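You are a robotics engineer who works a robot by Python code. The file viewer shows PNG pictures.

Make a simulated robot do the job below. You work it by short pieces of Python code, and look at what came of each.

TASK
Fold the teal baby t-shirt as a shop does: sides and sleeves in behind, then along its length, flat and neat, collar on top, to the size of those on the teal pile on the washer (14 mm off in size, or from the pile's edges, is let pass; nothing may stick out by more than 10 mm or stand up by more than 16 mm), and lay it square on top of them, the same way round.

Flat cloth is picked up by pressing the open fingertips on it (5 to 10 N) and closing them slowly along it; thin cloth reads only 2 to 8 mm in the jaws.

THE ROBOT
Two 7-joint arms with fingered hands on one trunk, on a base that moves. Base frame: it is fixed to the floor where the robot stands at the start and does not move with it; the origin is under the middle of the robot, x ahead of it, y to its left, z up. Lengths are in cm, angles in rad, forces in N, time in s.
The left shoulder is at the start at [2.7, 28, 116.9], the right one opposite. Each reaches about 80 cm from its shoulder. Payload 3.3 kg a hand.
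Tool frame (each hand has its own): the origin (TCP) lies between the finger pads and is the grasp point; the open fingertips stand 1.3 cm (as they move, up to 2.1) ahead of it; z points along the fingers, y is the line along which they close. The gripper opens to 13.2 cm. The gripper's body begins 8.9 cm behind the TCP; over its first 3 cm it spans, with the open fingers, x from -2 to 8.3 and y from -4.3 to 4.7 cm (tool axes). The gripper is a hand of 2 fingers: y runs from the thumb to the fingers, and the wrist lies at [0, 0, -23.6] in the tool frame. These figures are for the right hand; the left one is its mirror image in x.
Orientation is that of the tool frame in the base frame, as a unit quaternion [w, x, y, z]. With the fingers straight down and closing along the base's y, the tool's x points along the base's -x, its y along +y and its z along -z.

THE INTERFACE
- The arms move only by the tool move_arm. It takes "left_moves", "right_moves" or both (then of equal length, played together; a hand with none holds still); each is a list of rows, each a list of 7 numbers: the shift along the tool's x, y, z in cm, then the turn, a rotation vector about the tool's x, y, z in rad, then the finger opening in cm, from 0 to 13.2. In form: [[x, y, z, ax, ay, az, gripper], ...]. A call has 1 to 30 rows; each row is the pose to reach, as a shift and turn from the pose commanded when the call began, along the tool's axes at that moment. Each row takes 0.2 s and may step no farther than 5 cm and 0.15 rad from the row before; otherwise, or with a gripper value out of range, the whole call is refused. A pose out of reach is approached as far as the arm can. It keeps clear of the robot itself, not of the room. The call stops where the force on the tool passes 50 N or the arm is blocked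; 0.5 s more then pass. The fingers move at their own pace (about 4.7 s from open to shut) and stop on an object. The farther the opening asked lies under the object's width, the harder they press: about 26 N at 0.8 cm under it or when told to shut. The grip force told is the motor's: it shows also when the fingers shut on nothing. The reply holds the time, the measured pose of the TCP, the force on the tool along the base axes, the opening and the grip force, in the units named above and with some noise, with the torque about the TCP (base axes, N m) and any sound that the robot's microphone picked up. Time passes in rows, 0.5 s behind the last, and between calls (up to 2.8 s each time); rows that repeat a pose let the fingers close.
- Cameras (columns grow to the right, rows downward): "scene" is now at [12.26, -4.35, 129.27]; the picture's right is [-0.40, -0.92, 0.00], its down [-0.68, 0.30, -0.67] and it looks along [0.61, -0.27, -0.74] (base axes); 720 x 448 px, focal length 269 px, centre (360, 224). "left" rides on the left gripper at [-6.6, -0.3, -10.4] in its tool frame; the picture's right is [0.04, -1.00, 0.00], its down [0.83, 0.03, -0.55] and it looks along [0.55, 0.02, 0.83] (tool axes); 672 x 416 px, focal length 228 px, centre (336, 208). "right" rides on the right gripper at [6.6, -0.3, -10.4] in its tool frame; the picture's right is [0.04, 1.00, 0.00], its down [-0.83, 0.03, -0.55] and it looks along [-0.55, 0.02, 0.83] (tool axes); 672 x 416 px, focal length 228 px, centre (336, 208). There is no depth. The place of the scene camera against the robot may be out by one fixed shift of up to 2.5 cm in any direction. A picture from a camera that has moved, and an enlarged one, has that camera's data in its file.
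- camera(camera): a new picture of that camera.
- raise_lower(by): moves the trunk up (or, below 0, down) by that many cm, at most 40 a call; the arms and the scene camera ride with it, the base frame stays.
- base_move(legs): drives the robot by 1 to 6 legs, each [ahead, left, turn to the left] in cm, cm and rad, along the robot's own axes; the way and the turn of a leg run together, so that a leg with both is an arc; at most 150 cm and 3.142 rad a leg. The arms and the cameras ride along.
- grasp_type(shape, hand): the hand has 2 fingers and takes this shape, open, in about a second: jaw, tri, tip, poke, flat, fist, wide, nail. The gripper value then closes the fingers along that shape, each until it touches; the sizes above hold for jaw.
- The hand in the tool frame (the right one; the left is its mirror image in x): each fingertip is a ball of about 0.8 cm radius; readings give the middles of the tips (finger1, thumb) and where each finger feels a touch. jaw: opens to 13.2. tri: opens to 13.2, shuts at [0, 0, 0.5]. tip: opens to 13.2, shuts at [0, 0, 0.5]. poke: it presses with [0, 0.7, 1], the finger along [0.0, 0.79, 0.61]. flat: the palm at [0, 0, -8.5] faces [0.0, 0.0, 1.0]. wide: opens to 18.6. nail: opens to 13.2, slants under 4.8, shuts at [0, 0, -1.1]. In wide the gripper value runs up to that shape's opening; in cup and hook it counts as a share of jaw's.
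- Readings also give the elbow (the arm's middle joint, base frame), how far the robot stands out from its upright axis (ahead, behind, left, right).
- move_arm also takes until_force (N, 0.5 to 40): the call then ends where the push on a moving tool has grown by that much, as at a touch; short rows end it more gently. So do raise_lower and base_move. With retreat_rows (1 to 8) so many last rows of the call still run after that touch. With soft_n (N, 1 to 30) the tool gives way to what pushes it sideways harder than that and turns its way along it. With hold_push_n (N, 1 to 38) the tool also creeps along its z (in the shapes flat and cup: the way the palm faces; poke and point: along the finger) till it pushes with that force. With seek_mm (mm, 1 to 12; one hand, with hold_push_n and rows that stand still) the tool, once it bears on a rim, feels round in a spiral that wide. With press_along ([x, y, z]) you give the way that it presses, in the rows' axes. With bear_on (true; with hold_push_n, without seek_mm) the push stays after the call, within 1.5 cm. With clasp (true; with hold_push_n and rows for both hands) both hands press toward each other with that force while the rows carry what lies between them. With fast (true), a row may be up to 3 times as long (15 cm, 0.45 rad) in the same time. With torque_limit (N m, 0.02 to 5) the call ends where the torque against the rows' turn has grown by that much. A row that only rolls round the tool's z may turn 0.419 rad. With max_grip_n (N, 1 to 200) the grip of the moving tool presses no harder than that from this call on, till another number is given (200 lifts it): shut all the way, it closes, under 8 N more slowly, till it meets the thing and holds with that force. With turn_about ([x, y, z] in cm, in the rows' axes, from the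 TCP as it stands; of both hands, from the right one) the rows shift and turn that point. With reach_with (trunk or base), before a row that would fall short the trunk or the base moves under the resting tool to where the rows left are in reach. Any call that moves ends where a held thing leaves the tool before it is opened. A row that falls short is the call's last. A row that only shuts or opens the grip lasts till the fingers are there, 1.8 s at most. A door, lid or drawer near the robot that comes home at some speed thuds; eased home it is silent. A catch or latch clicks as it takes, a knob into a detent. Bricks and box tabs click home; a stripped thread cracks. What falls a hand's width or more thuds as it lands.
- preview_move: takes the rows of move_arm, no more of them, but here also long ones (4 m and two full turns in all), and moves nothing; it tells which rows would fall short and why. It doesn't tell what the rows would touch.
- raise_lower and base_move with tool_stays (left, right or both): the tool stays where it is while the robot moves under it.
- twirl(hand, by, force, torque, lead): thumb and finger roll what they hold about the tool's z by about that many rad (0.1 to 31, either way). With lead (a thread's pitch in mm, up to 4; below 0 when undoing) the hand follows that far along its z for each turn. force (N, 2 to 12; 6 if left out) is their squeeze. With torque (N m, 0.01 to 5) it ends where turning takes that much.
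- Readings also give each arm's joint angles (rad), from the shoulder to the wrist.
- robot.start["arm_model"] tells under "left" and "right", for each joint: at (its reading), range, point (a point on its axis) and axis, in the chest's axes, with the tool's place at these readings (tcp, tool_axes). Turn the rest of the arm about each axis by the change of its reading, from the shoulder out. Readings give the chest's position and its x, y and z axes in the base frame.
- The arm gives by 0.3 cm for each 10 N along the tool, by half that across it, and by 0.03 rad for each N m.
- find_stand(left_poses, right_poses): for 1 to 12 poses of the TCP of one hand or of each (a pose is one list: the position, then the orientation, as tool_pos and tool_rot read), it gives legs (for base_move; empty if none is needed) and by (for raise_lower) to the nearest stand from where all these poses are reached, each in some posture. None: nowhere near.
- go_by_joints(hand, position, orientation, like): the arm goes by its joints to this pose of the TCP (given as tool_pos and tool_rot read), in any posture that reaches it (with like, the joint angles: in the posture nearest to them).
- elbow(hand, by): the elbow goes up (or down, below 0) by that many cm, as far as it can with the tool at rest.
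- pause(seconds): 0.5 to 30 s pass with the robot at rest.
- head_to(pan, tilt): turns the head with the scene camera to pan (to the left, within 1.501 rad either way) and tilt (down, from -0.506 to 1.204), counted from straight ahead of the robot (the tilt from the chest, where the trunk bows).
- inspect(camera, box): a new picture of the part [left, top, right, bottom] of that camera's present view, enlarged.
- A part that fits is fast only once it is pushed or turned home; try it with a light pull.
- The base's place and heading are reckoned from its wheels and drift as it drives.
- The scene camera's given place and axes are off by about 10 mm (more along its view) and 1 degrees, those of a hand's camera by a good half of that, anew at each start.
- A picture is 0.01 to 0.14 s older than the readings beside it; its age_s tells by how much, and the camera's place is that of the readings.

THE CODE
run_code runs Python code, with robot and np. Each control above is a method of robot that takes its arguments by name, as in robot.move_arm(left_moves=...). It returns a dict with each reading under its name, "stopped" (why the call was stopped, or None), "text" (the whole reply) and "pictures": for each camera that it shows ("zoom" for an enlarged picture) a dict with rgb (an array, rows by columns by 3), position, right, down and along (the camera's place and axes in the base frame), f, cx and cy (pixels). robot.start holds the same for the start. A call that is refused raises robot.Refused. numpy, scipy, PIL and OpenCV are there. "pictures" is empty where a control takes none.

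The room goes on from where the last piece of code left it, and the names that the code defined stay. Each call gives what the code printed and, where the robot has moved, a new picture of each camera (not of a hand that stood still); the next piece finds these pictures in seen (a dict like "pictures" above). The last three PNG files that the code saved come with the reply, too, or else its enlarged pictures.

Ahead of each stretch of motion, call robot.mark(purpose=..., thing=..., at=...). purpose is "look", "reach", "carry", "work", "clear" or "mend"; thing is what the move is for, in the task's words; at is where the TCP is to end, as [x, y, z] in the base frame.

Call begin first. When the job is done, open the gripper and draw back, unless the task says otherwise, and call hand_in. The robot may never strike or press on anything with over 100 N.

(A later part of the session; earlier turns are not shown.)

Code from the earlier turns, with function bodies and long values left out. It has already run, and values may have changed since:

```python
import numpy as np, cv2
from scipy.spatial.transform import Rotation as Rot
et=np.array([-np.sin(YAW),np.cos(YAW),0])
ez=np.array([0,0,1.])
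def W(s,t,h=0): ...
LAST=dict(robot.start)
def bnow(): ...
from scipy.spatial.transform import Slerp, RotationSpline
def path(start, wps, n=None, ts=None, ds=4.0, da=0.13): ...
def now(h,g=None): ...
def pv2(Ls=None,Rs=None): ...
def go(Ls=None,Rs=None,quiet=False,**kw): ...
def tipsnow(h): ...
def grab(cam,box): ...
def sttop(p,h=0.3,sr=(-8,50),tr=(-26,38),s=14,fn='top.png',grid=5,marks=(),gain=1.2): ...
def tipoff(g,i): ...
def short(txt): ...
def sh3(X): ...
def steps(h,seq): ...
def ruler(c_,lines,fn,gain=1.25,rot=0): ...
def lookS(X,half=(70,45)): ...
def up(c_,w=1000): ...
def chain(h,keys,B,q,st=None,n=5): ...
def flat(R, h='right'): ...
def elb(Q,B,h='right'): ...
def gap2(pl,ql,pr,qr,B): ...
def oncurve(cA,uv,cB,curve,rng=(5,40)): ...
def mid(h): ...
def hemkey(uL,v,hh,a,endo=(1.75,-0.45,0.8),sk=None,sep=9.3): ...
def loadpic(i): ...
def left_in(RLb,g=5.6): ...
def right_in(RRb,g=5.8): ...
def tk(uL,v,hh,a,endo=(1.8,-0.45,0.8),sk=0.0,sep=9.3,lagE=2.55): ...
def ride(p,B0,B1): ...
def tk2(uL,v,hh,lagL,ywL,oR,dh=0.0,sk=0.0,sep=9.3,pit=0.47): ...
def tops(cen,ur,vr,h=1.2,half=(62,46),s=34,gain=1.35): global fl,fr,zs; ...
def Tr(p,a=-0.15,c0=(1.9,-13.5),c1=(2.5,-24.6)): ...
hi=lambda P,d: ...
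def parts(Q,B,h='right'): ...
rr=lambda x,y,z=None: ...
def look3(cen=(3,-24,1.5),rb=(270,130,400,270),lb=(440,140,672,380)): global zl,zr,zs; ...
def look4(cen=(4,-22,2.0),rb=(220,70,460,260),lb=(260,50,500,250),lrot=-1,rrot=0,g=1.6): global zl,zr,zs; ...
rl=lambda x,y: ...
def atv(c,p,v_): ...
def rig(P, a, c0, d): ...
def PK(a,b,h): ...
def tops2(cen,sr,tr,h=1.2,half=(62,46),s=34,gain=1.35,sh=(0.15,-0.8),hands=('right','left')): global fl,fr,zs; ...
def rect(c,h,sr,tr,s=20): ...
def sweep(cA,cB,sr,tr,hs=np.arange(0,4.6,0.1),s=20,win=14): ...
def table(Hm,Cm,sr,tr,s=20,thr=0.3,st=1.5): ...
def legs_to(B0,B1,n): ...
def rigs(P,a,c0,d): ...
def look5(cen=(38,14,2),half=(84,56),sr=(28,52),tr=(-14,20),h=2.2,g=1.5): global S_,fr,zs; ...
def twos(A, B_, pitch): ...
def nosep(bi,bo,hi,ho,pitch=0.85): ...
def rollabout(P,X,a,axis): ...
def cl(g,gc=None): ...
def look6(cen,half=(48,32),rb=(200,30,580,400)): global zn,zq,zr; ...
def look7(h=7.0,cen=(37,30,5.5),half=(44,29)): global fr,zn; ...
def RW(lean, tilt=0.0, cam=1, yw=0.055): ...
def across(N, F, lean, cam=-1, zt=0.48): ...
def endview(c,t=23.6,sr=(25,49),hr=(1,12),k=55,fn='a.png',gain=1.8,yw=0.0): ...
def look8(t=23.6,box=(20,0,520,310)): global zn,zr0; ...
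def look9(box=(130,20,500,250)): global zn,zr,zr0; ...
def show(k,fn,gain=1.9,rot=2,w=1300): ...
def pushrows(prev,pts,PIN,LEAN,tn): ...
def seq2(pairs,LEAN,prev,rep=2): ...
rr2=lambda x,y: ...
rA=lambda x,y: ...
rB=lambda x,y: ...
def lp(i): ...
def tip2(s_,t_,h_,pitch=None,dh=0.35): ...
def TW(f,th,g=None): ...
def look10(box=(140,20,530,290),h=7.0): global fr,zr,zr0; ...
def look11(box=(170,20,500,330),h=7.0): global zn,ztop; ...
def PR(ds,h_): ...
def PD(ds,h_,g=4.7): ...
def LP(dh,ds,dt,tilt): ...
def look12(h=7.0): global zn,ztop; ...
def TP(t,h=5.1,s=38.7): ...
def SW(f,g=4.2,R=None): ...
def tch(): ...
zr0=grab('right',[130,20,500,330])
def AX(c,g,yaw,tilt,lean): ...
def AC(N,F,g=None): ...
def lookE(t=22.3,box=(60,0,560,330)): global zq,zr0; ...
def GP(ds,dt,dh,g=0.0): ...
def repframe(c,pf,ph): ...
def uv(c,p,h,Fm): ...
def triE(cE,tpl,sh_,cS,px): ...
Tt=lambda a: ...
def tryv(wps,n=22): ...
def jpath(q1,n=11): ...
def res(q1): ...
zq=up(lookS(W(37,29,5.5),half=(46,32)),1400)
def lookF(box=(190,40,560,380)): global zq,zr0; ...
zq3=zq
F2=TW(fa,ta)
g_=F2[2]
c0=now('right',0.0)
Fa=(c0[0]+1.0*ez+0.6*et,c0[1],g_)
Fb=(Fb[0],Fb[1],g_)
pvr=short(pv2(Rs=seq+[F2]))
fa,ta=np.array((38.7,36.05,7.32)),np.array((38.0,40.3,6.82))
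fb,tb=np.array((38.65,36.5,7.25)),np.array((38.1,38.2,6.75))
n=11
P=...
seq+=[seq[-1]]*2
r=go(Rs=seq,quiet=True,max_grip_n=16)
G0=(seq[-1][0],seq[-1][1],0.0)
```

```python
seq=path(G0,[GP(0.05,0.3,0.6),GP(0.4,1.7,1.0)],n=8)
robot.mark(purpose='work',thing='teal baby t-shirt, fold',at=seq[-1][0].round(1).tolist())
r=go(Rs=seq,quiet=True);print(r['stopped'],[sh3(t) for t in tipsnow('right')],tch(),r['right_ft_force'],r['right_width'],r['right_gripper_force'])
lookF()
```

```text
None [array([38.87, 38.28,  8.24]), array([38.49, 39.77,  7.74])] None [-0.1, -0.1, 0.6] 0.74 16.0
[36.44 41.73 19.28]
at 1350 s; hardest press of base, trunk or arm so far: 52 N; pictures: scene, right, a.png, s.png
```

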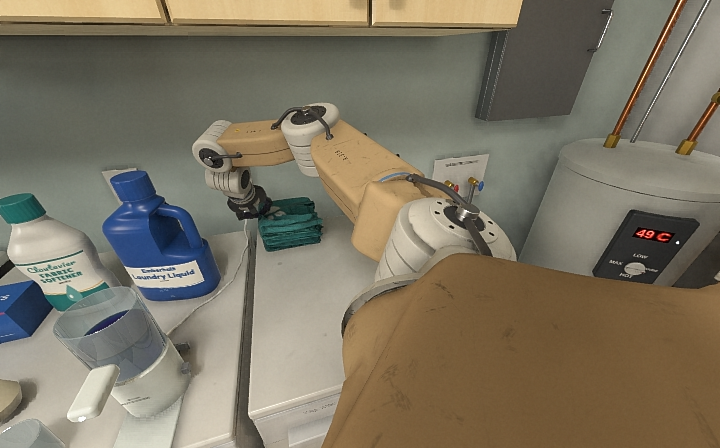

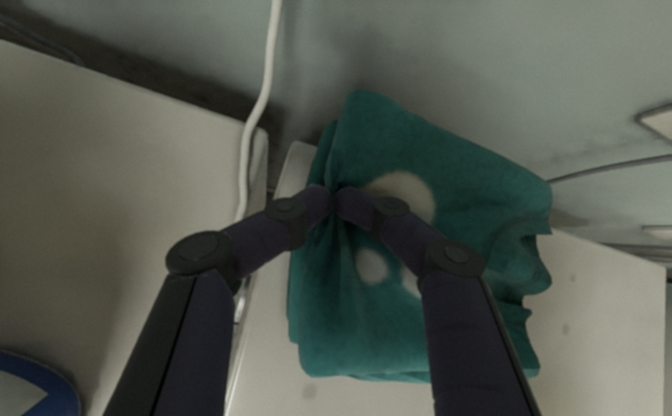

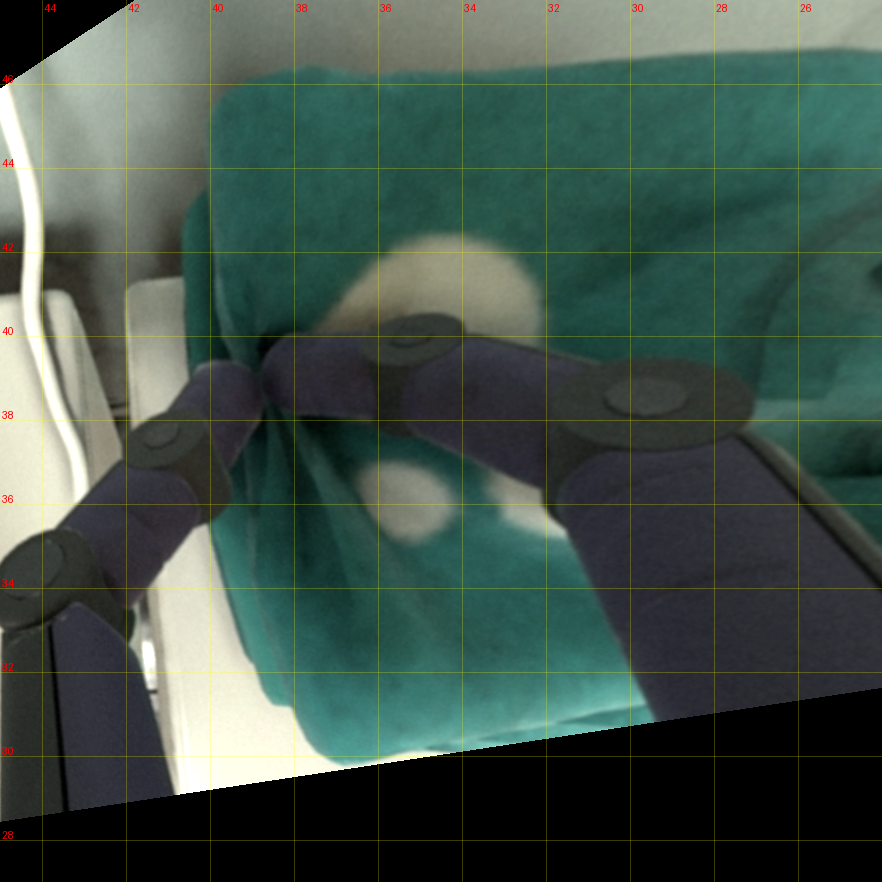

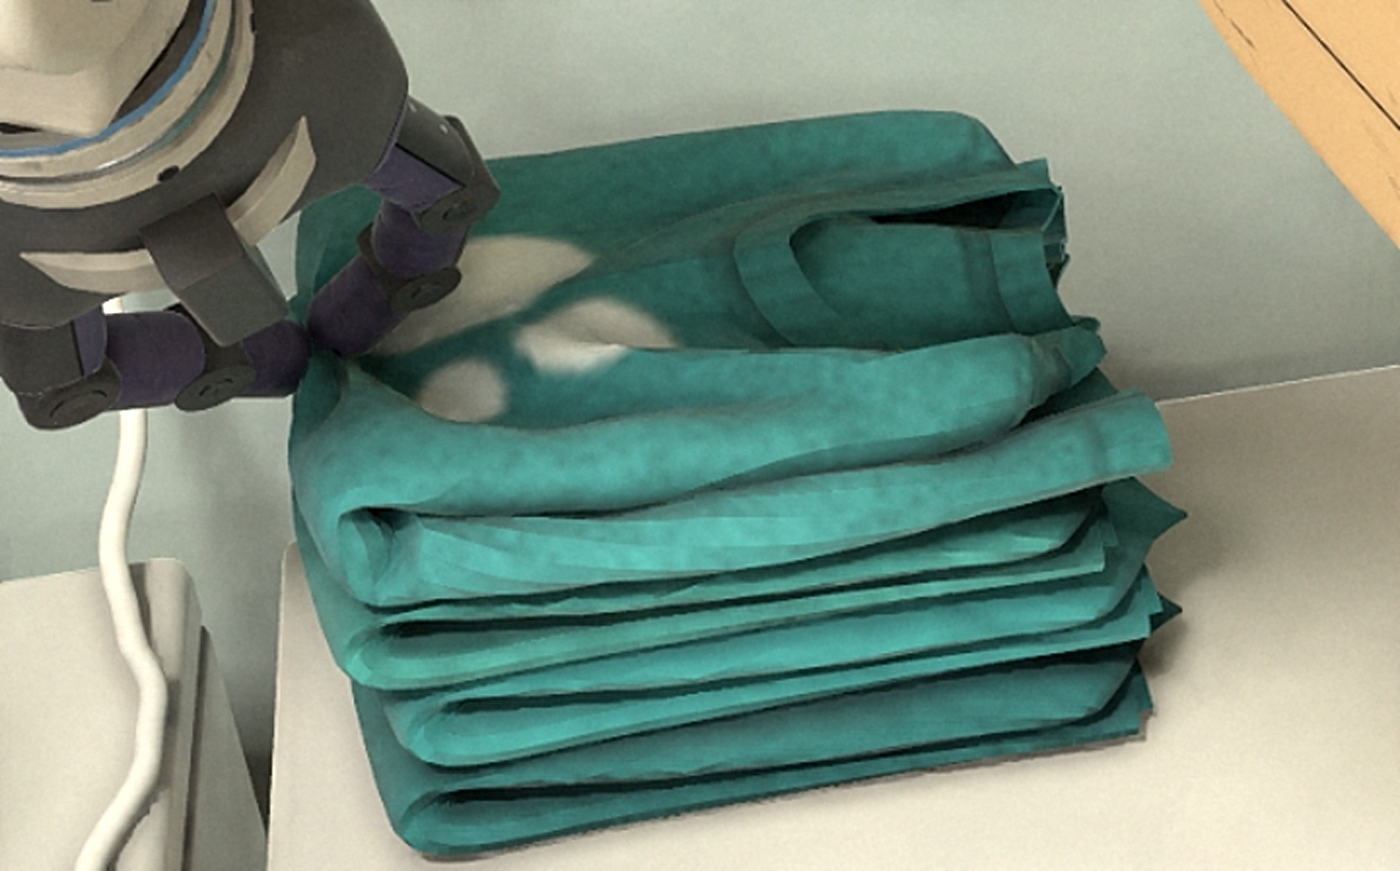

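```python
Fm=repframe(zq,(382,686),(1103,568));print(Fm)
for p in [(380,606),(500,600),(600,585),(700,575),(800,563),(900,545),(1000,513),(1100,482),(1167,467)]: print(p,uv(zq,p,6.25,Fm))
print('before')
for p in [(440,612),(550,600),(700,581),(800,568),(900,546),(1000,517),(1100,487),(1212,460)]: print(p,uv(zq3,p,6.25,Fm))
z2=up(lookS(W(31,31,6),half=(38,14)),1500);ruler(z2,[],'s.png',1.7)
```

```text
(array([32.63, 22.79]), array([-0.09548987,  0.9954304 ]), array([0.9954304 , 0.09548987]))
(380, 606) ([31.04, 36.88], 'u 14.18 v -0.24')
(500, 600) ([30.8, 34.55], 'u 11.88 v -0.70')
(600, 585) ([30.96, 32.63], 'u 9.95 v -0.72')
(700, 575) ([30.94, 30.68], 'u 8.02 v -0.93')
(800, 563) ([30.99, 28.71], 'u 6.05 v -1.07')
(900, 545) ([31.26, 26.73], 'u 4.05 v -0.99')
(1000, 513) ([32.06, 24.72], 'u 1.98 v -0.38')
(1100, 482) ([32.84, 22.65], 'u -0.16 v 0.20')
(1167, 467) ([33.15, 21.25], 'u -1.58 v 0.37')
before
(440, 612) ([30.51, 35.68], 'u 13.03 v -0.88')
(550, 600) ([30.52, 33.57], 'u 10.93 v -1.07')
(700, 581) ([30.63, 30.67], 'u 8.03 v -1.24')
(800, 568) ([30.72, 28.71], 'u 6.08 v -1.34')
(900, 546) ([31.14, 26.74], 'u 4.07 v -1.11')
(1000, 517) ([31.82, 24.73], 'u 2.01 v -0.62')
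(1100, 487) ([32.56, 22.67], 'u -0.11 v -0.08')
(1212, 460) ([33.16, 20.32], 'u -2.51 v 0.29')
at 1353 s; hardest press of base, trunk or arm so far: 52 N; pictures: s.png
```

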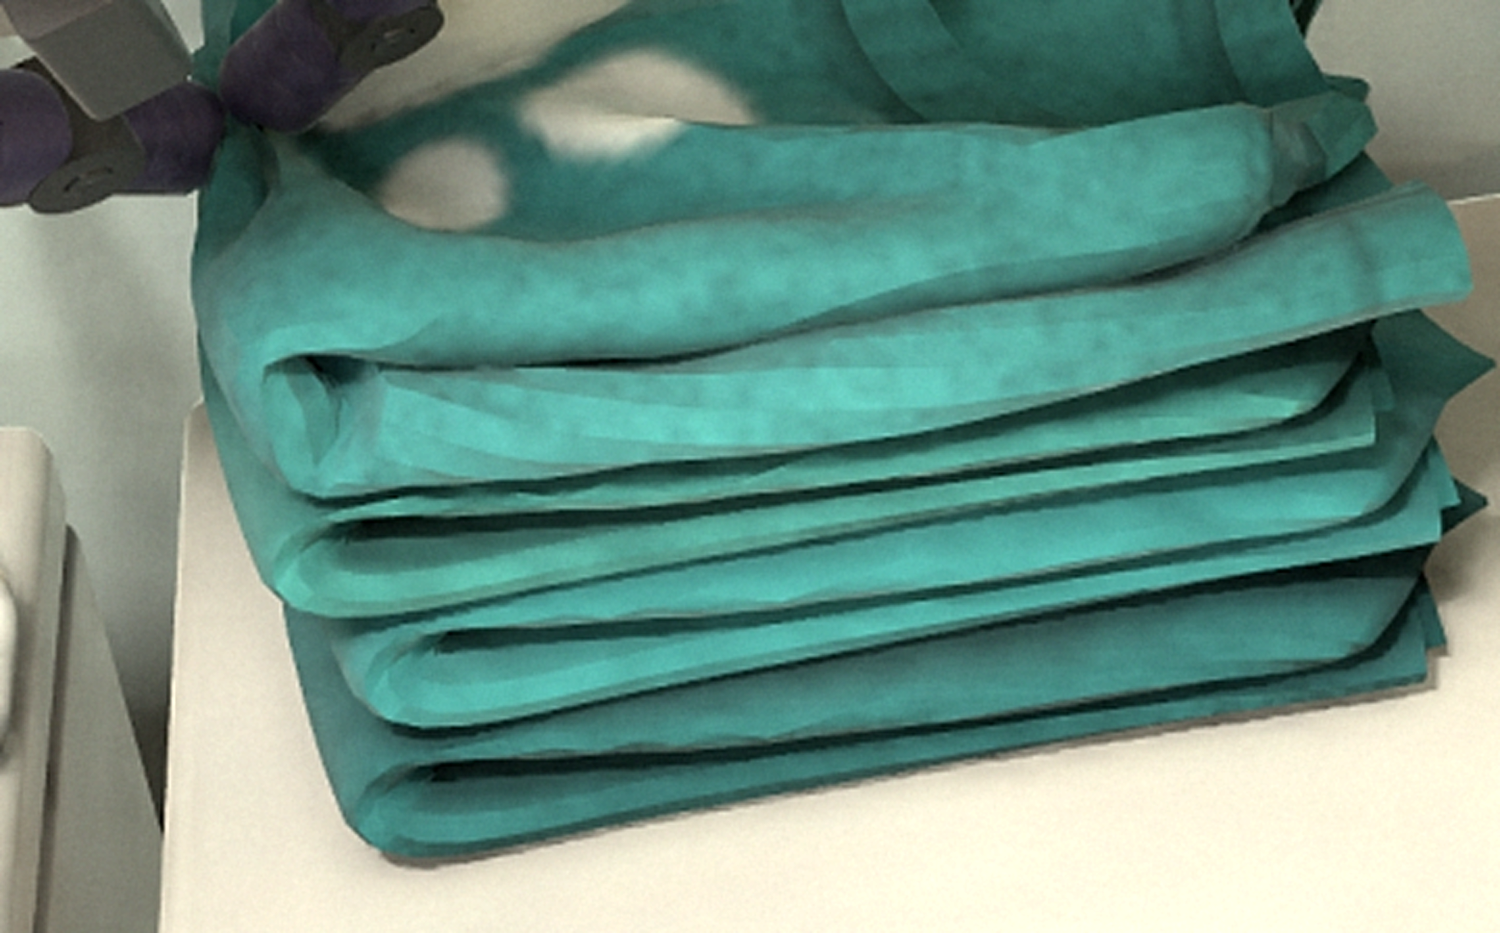

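```python
a=path(GP(0.4,1.7,1.0),[GP(0.55,2.05,0.8),GP(0.55,2.05,0.25)],n=5)
O1=TW((39.3,38.1,7.9),(38.4,42.0,7.5));O2=TW((39.5,36.8,10.6),(38.4,41.6,10.4))
seq=a+[(k[0],k[1],2.4) for k in path(a[-1],[O1],n=6)]+path((O1[0],O1[1],2.4),[O2],n=5)
O3=TW((39.6,30.5,11.6),(36.0,35.0,11.6))
pvr=short(pv2(Rs=seq+path(O2,[O3],n=7)));print(steps('right',seq),pvr,[sh3(k[0]-23.6*k[1][:,2]) for k in (a[-1],O1,O2,O3)])
assert pvr=='every row is in reach'
robot.mark(purpose='clear',thing='teal baby t-shirt, fold',at=O2[0].round(1).tolist())
r=go(Rs=seq,quiet=True);print(r['stopped'],[sh3(t) for t in tipsnow('right')],tch(),r['right_ft_force'],r['right_width'])
cB=grab('right',[200,40,660,416]);print(sh3(cB['position']));sttop(cB,h=7,sr=(26,50),tr=(17,44),s=36,fn='b.png',grid=2,gain=1.7)
zq=up(lookS(W(37,31,5.5),half=(46,32)),1400);ruler(zq,[],'s.png',1.6)
```

```text
(np.float64(0.59), np.float64(0.033)) every row is in reach [array([23.15, 39.65, 25.44]), array([24.16, 38.61, 26.73]), array([24.55, 36.7 , 29.64]), array([26.41, 23.64, 30.76])]
None [array([39.58, 36.96, 10.55]), array([38.45, 41.59, 10.39])] None [-0.2, 0.4, 0.6] 3.23
[37.63 39.54 22.37]
at 1359 s; hardest press of base, trunk or arm so far: 52 N; pictures: scene, right, b.png, s.png
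```

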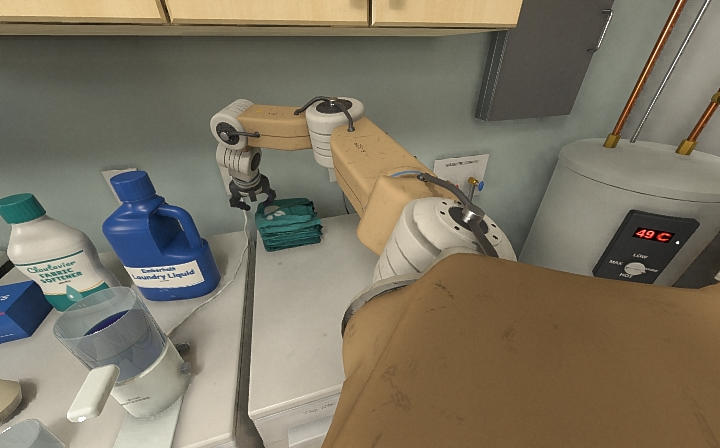

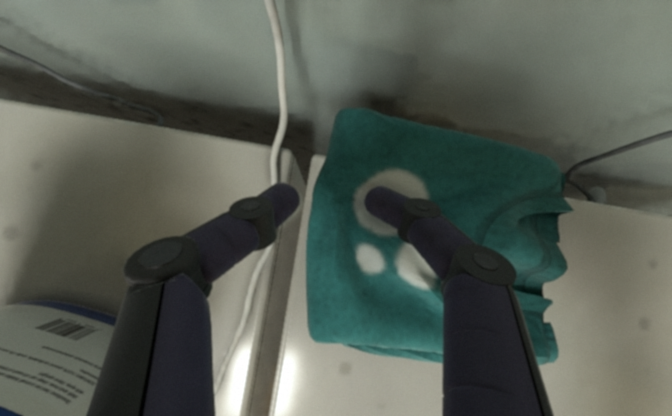

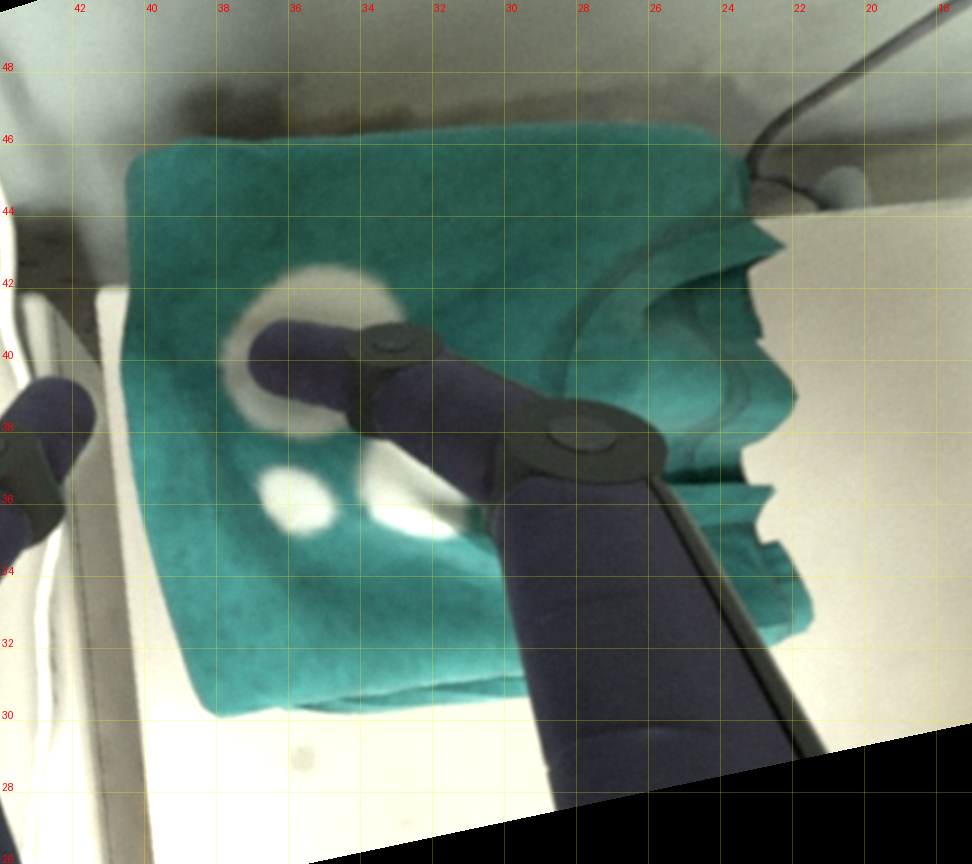

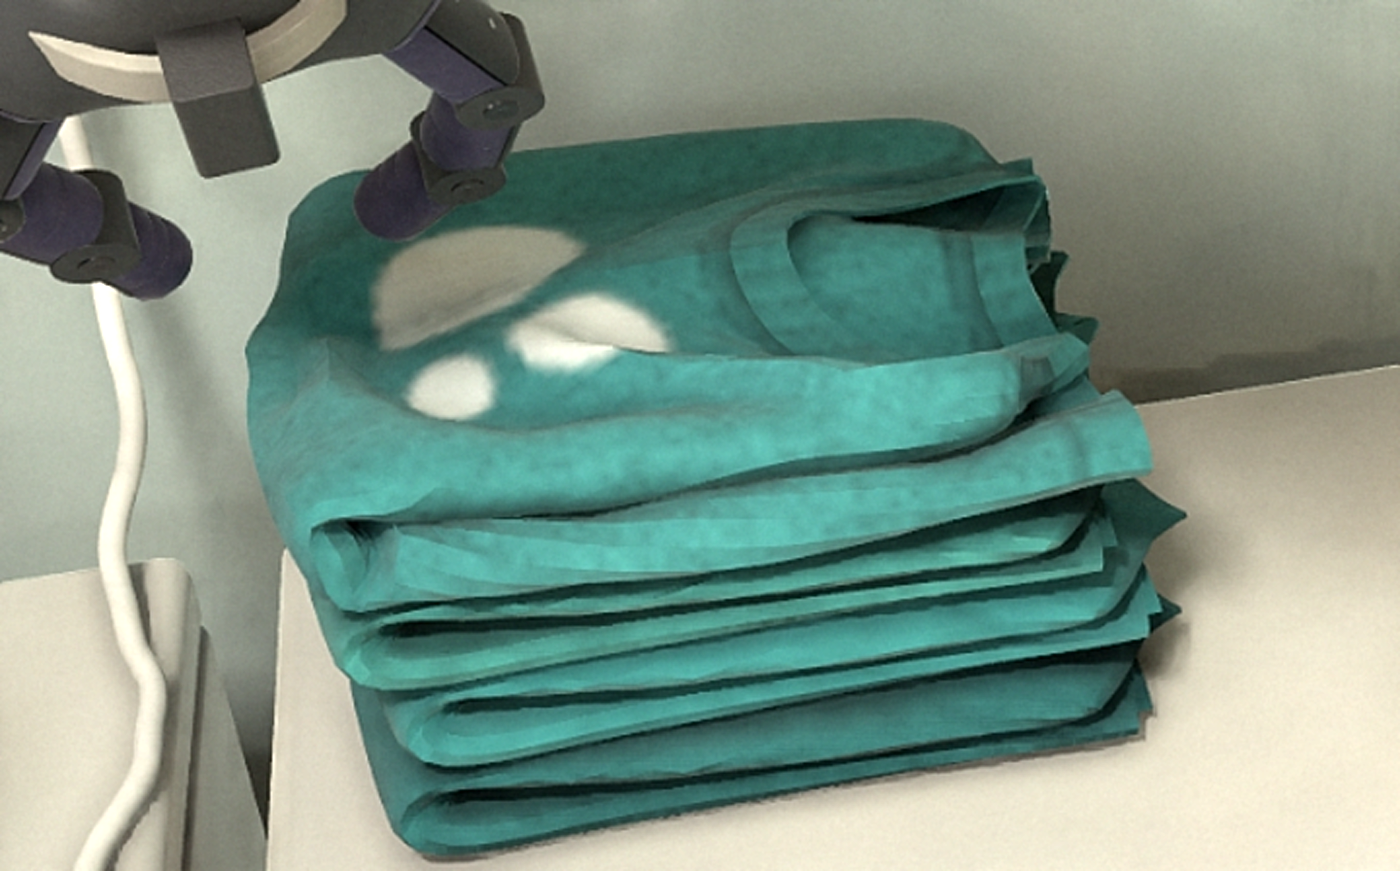

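```python
PITCH=0.95
W0=TW((36.5,30.5,11.8),(39.8,36.0,11.9));W1=TW((34.3,26.3,10.7),(40.2,30.5,11.4));W2=TW((34.3,26.3,7.85),(40.2,30.5,9.4));W3=TW((34.3,26.2,7.8),(40.2,30.4,8.0));W4=TW((34.45,25.0,7.8),(40.5,29.1,8.0))
c0=now('right',O2[2])
seq=path(c0,[W0,W1],n=11)+path(W1,[W2],n=5)+path(W2,[W3],n=5);s2=path(W3,[W4],n=7)
pvr=short(pv2(Rs=seq+s2));print(steps('right',seq),pvr,[sh3(k[0]-23.6*k[1][:,2]) for k in (W1,W2,W3,W4)])
B=bnow();E,Q=chain('right',[W0,W1,W2,W3,W4],B,np.array(LAST['right_joint angles']),st=c0);print(E.max(),Q[4::5].round(2))
assert pvr=='every row is in reach' and Q[:,3].min()>0.45
robot.mark(purpose='work',thing='teal baby t-shirt, collar half',at=W4[0].round(1).tolist())
r=go(Rs=seq,quiet=True,until_force=6);print(r['stopped'],[sh3(t) for t in tipsnow('right')],tch(),r['right_ft_force'])
if r['stopped'] is None:
    r=go(Rs=s2,quiet=True);print(r['stopped'],[sh3(t) for t in tipsnow('right')],tch(),r['right_ft_force'])
zq=up(lookS(W(37,31,5.5),half=(46,32)),1400);ruler(zq,[],'s.png',1.6)
```

```text
(np.float64(1.43), np.float64(0.109)) [('right', '9, 10, 11, 20, 21, 22, 23, 24,', '(1 is at the shoulder)')] [array([27.57, 38.75, 30.52]), array([25.69, 37.62, 27.63]), array([28.68, 39.4 , 27.48]), array([29.17, 38.35, 27.48])]
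4.0736959847484435 [[ 1.88  0.61 -2.44  0.51 -1.38  0.11 -1.59]
 [ 1.85  0.66 -2.49  0.52 -1.39  0.15 -1.22]
 [ 1.91  0.72 -2.49  0.78 -1.39  0.02 -0.98]
 [ 1.88  0.72 -2.49  0.75 -1.39  0.09 -1.1 ]
 [ 1.89  0.74 -2.49  0.75 -1.39  0.08 -1.1 ]]
Traceback (most recent call last):
  File "code843", line 7, in <module>
    assert pvr=='every row is in reach' and Q[:,3].min()>0.45
           ^^^^^^^^^^^^^^^^^^^^^^^^^^^^^^^^^^^^^^^^^^^^^^^^^^
AssertionError
at 1359 s; hardest press of base, trunk or arm so far: 52 N; pictures: scene
```

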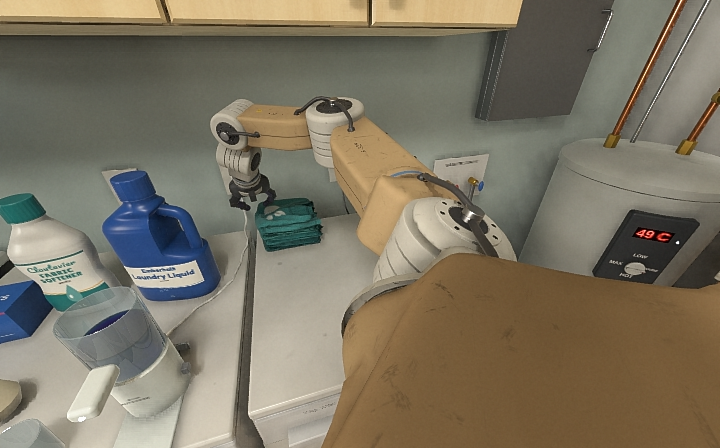

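```python
LE=0.7
W1=AC((34.5,28.9,10.7),(40.2,28.2,11.7));W2=AC((34.5,29.0,7.85),(40.2,28.5,9.4));W3=AC((34.5,29.0,7.8),(40.2,28.6,8.05));W4=AC((34.65,27.8,7.8),(40.5,27.3,8.05))
Rh=Slerp([0,1],Rot.from_matrix([c0[1],W1[1]]))([0.5])[0].as_matrix()
W0=(W(37.5,32.0,14.0),Tt(0.2)@Rh,3.8)
sa=path(c0,[W0,W1],n=18);sb=path(W1,[W2],n=5)+path(W2,[W3],n=5);s2=path(W3,[W4],n=7)
pvr=short(pv2(Rs=sa+[W2,W3,W4]));print(steps('right',sa+sb+s2),pvr,[sh3(k[0]-23.6*k[1][:,2]) for k in (W0,W1,W2,W3,W4)])
E,Q=chain('right',[W0,W1,W2,W3,W4],B,np.array(LAST['right_joint angles']),st=c0,n=8);print(E.max(),Q[7::8].round(2),Q[:,3].min())
print(min(sh3(k[0]+k[1]@tipoff(k[2],j))[2] for k in sa for j in (0,1)))
```

```text
(np.float64(1.27), np.float64(0.121)) every row is in reach [array([26.48, 25.11, 33.7 ]), array([32.32, 13.54, 29.34]), array([31.2 , 13.72, 26.4 ]), array([35.46, 13.38, 26.32]), array([35.47, 12.16, 26.33])]
0.03532314915373975 [[ 2.01  1.4  -1.73  1.3  -1.29 -0.25 -1.53]
 [ 1.89  1.56 -1.7   1.   -1.13  0.35 -0.86]
 [ 1.83  1.64 -1.78  1.17 -0.91  0.33 -0.81]
 [ 1.8   1.32 -1.95  0.54 -1.1   0.79 -0.97]
 [ 1.81  1.34 -1.97  0.52 -1.11  0.8  -0.98]] 0.5186564953850309
10.71
at 1359 s; hardest press of base, trunk or arm so far: 52 N; pictures: scene
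```

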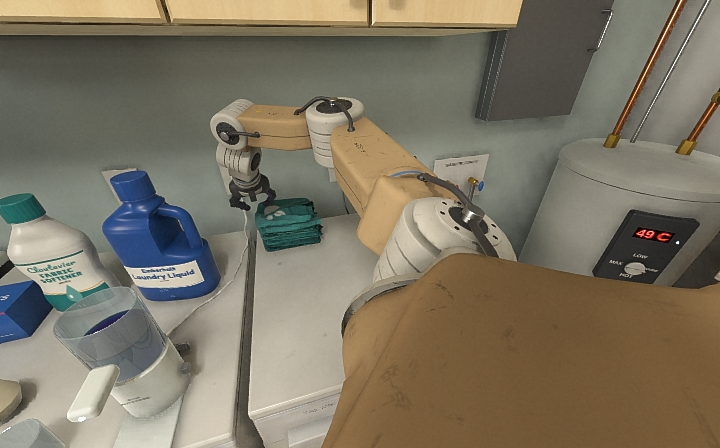

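```python
W3=AC((34.5,29.1,7.8),(40.2,28.45,8.1));W4=AC((34.65,27.9,7.8),(40.5,27.2,8.1))
sb=path(W1,[W2],n=5)+path(W2,[W3],n=5);s2=path(W3,[W4],n=7)
robot.mark(purpose='reach',thing='teal baby t-shirt, collar half',at=W1[0].round(1).tolist())
r=go(Rs=sa,quiet=True);print(r['stopped'],[sh3(t) for t in tipsnow('right')],r['right_ft_force'],np.round(LAST['right_joint angles'],2))
robot.mark(purpose='work',thing='teal baby t-shirt, collar half',at=W4[0].round(1).tolist())
r=go(Rs=sb,quiet=True,until_force=7);print(r['stopped'],[sh3(t) for t in tipsnow('right')],tch(),r['right_ft_force'])
if r['stopped'] is None:
    r=go(Rs=s2,quiet=True);print(r['stopped'],[sh3(t) for t in tipsnow('right')],tch(),r['right_ft_force'],np.round(LAST['right_joint angles'],2))
lookE(t=23.5,box=(20,0,640,330))
```

```text
None [array([34.52, 28.87, 10.74]), array([40.1 , 28.15, 11.78])] [-0.5, 0.2, 0.4] [ 1.84  1.57 -1.62  1.03 -1.15  0.32 -0.84]
None [array([34.65, 29.04,  7.77]), array([40.33, 28.4 ,  8.12])] None [-0.2, 0.3, 1.4]
None [array([34.75, 27.9 ,  7.66]), array([40.49, 27.36,  8.01])] None [-0.3, 0.6, 0.7] [ 1.92  1.42 -1.97  0.7  -1.1   0.65 -0.9 ]
[36.07 16.4  11.7 ]
at 1368 s; hardest press of base, trunk or arm so far: 52 N; pictures: scene, right, a.png, s.png
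```

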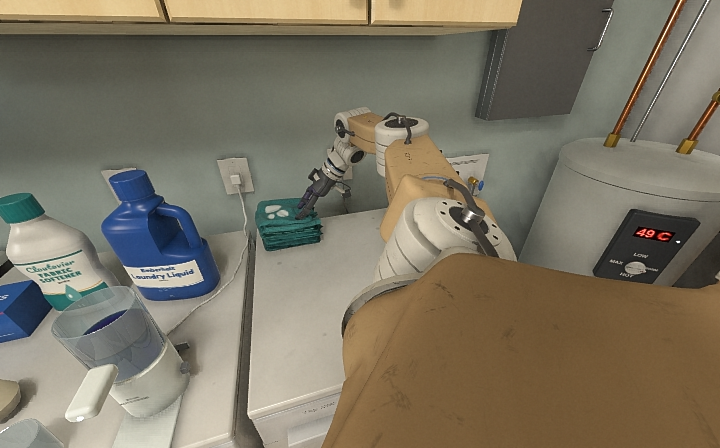

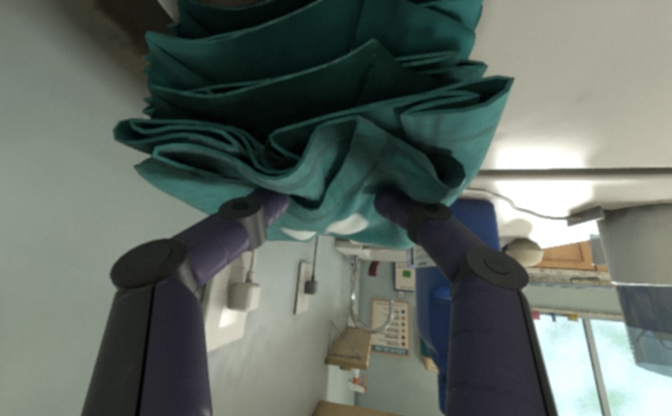

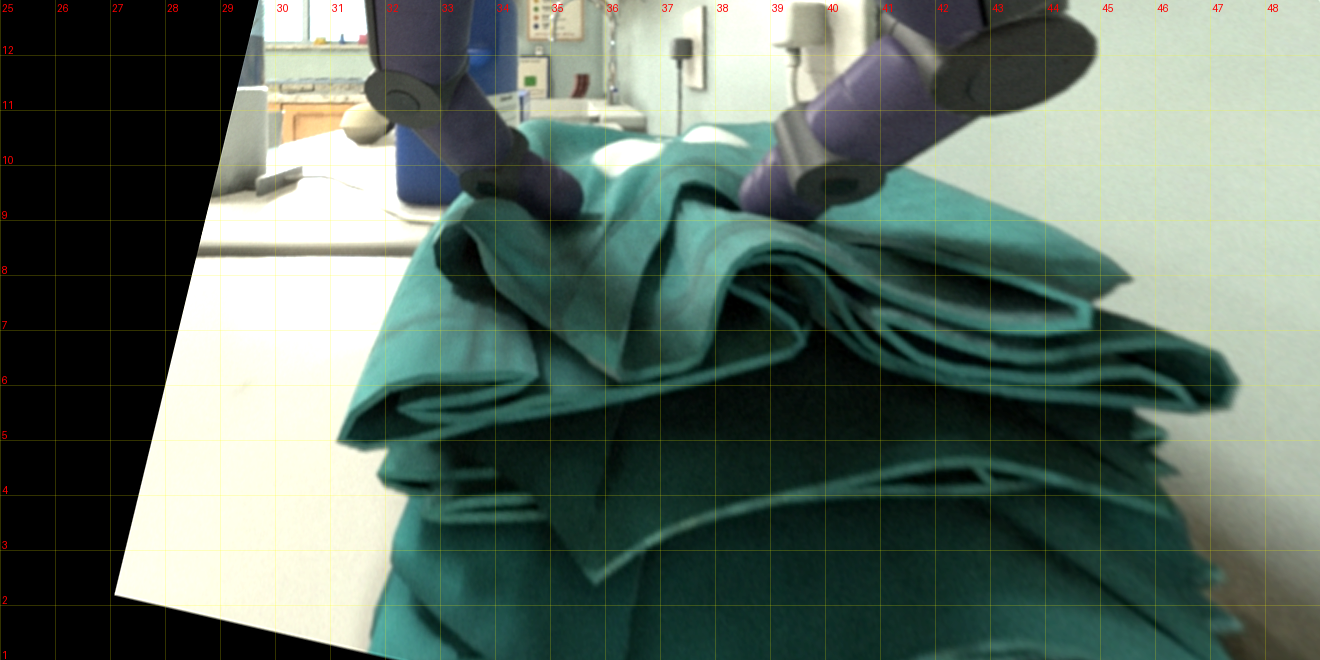

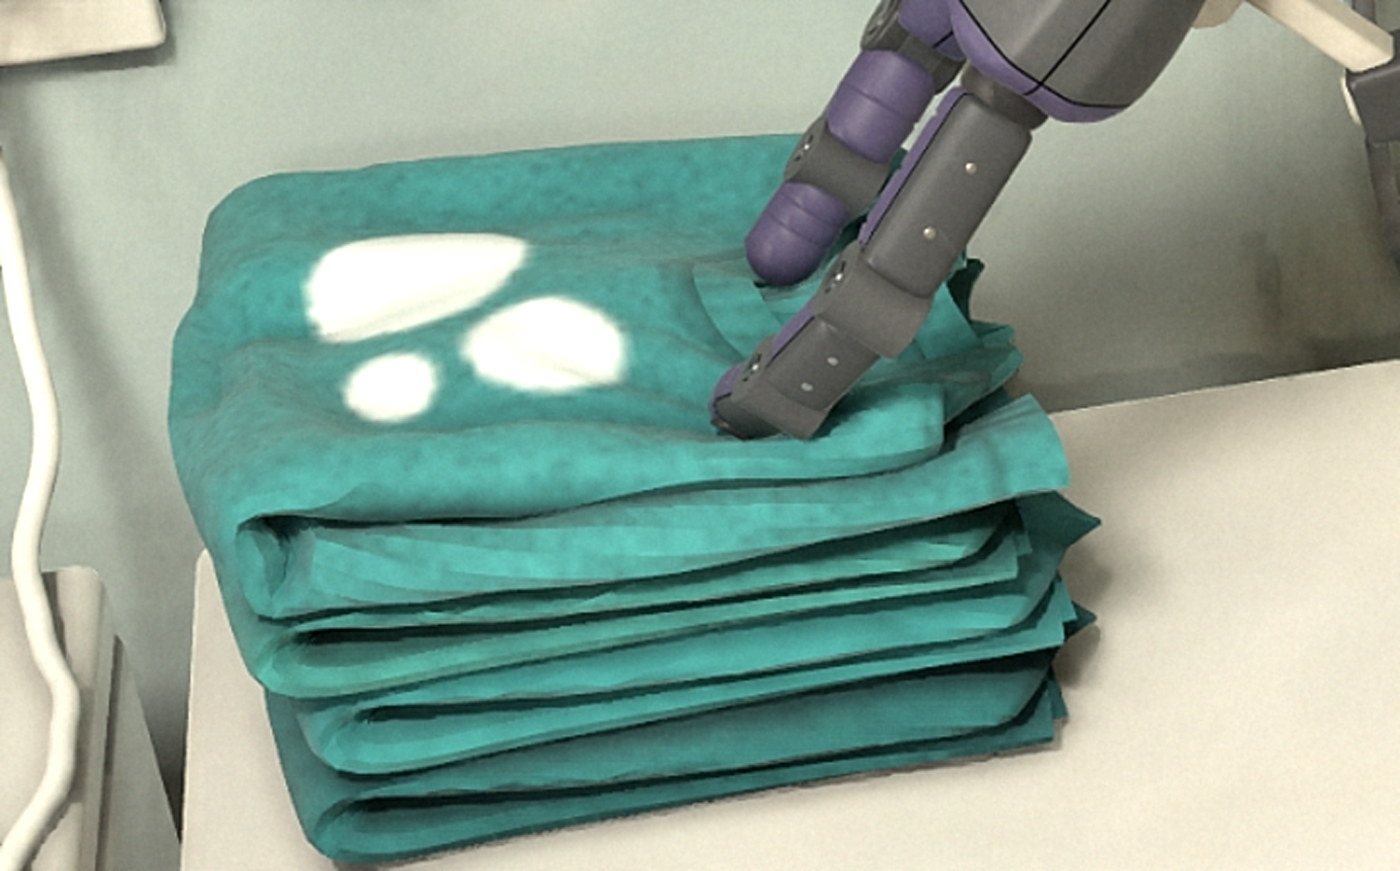

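```python
X1=AC((34.7,27.6,10.3),(40.6,26.9,10.7));X2=AC((34.8,25.2,10.4),(43.0,24.7,10.9))
seq=path(W4,[X1,X2],n=10);pvr=short(pv2(Rs=seq));print(steps('right',seq),pvr,sh3(X2[0]-23.6*X2[1][:,2]));assert pvr=='every row is in reach'
robot.mark(purpose='reach',thing='teal baby t-shirt, shoulders',at=X2[0].round(1).tolist())
r=go(Rs=seq,quiet=True);print(r['stopped'],[sh3(t) for t in tipsnow('right')],r['right_ft_force'],np.round(LAST['right_joint angles'],2))
lookE(t=23.5,box=(100,0,560,300))
```

```text
(np.float64(0.8), np.float64(0.011)) every row is in reach [36.84  9.53 29.03]
None [array([34.95, 25.21, 10.54]), array([43.01, 24.6 , 10.9 ])] [0.0, 0.1, 0.8] [ 1.98  1.24 -2.44  0.34 -1.    1.15 -0.93]
[38.03 13.63 14.39]
at 1370 s; hardest press of base, trunk or arm so far: 52 N; pictures: scene, right, a.png, s.png
```

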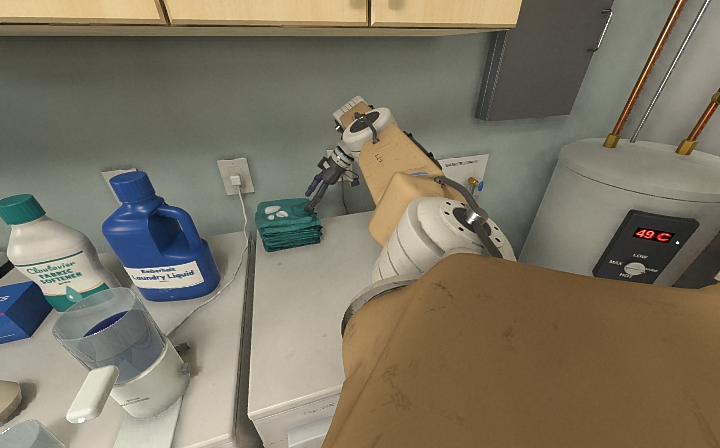

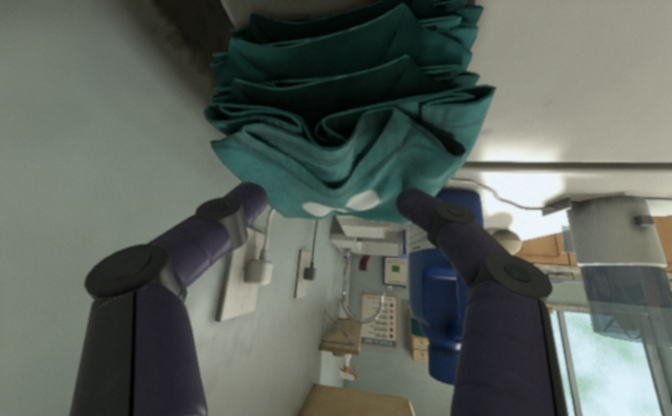

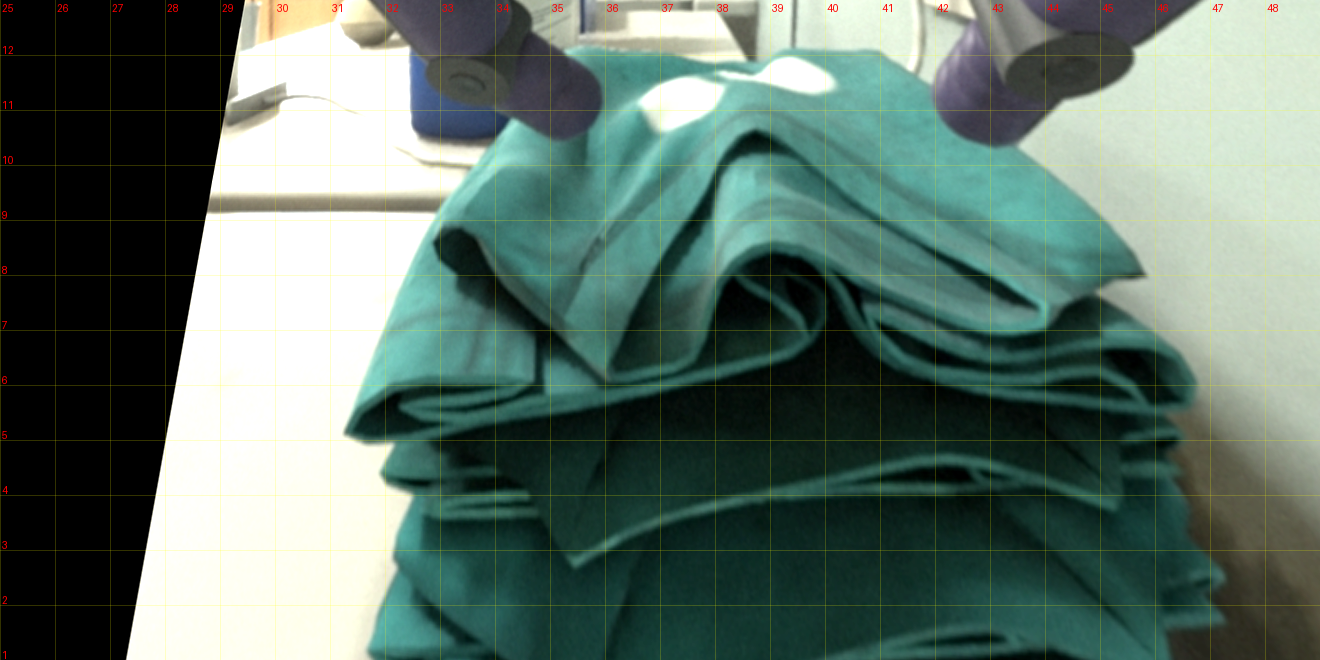

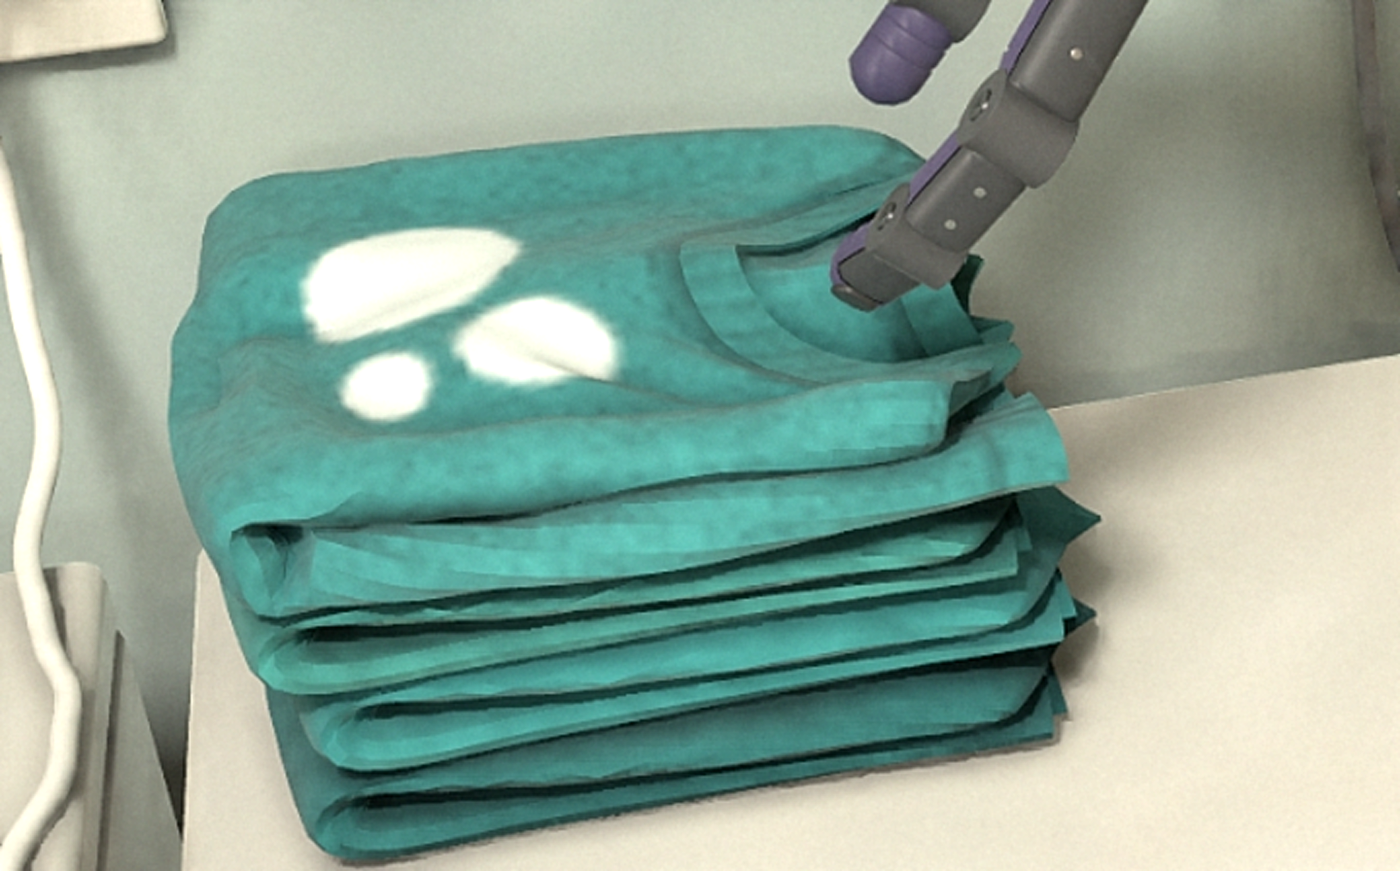

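```python
Fm=repframe(zq,(295,693),(1016,575));print(Fm)
def uvP(P): return 'u %.2f v %.2f'%((P[:2]-Fm[0])@Fm[1],(P[:2]-Fm[0])@Fm[2])
for p in [(270,617),(400,607),(500,596),(600,586),(700,577),(800,553),(900,523),(1000,494),(1066,480)]: print(p,uv(zq,p,6.25,Fm))
for nm,a,b in [('near neck',(36.05,6.15),(1021,353)),('near shoulder top',(33.4,8.85),(946,384)),('hem loop bottom',(31.6,4.95),(1066,480)),('front collar inner top',(38.75,10.6),(738,247))]:
    P,e=triE(zr0,23.5,a,zq,b);print(nm,P,e,uvP(P))
# hand camera vs scene camera: replica neck point of the 2nd shirt, and top shirt's near hem corner
print('rep hem corner',triE(zr0,23.5,(32.75,3.6),zq,(1016,575)))
```

```text
(array([32.53, 22.81]), array([-0.09289307,  0.99567609]), array([0.99567609, 0.09289307]))
(270, 617) ([30.92, 37.31], 'u 14.59 v -0.26')
(400, 607) ([30.78, 34.8], 'u 12.10 v -0.63')
(500, 596) ([30.79, 32.87], 'u 10.18 v -0.80')
(600, 586) ([30.77, 30.93], 'u 8.25 v -1.00')
(700, 577) ([30.71, 28.96], 'u 6.29 v -1.24')
(800, 553) ([31.19, 27.0], 'u 4.30 v -0.94')
(900, 523) ([31.91, 24.99], 'u 2.23 v -0.41')
(1000, 494) ([32.6, 22.93], 'u 0.11 v 0.08')
(1066, 480) ([32.87, 21.56], 'u -1.28 v 0.22')
near neck [36.34 22.18  7.28] [0.08 0.08] u -0.98 v 3.74
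near shoulder top [33.18 23.71  8.6 ] [0.08 0.08] u 0.84 v 0.73
hem loop bottom [32.59 21.54  6.41] [0.02 0.02] u -1.27 v -0.06
front collar inner top [39.08 27.99  9.02] [0.05 0.05] u 4.55 v 7.00
rep hem corner (array([32.93, 22.8 ,  3.96]), array([0.03, 0.03]))
at 1370 s; hardest press of base, trunk or arm so far: 52 N; pictures: none, as the robot has not moved
```

```python
LE=0.75
Y1=AC((34.6,25.6,9.6),(43.4,24.1,9.8));Y2=AC((34.6,25.6,7.75),(43.4,24.1,7.95));Y3=AC((34.55,24.35,7.75),(43.5,22.95,7.95));Y4=AC((34.5,24.2,10.6),(43.3,22.7,11.4))
seq=path(X2,[Y1,Y2],n=8)+path(Y2,[Y3],n=7);s2=path(Y3,[Y4],n=5);pvr=short(pv2(Rs=seq+s2));print(steps('right',seq),pvr,[sh3(k[0]-23.6*k[1][:,2]) for k in (Y2,Y3,Y4)]);assert pvr=='every row is in reach'
robot.mark(purpose='work',thing='teal baby t-shirt, shoulders',at=Y3[0].round(1).tolist())
r=go(Rs=seq+s2,quiet=True);print(r['stopped'],[sh3(t) for t in tipsnow('right')],r['right_ft_force'],np.round(LAST['right_joint angles'],2))
lookE(t=23,box=(100,0,560,300))
```

```text
(np.float64(0.86), np.float64(0.023)) every row is in reach [array([35.85,  8.74, 25.46]), array([36.1 ,  7.49, 25.46]), array([34.59,  7.53, 28.55])]
None [array([34.52, 24.17, 10.5 ]), array([43.3 , 22.67, 11.34])] [-0.1, 0.1, 0.7] [ 2.03  1.47 -1.89  0.56 -1.26  0.6  -1.11]
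[36.67 12.21 14.07]
at 1375 s; hardest press of base, trunk or arm so far: 52 N; pictures: scene, right, a.png, s.png
```

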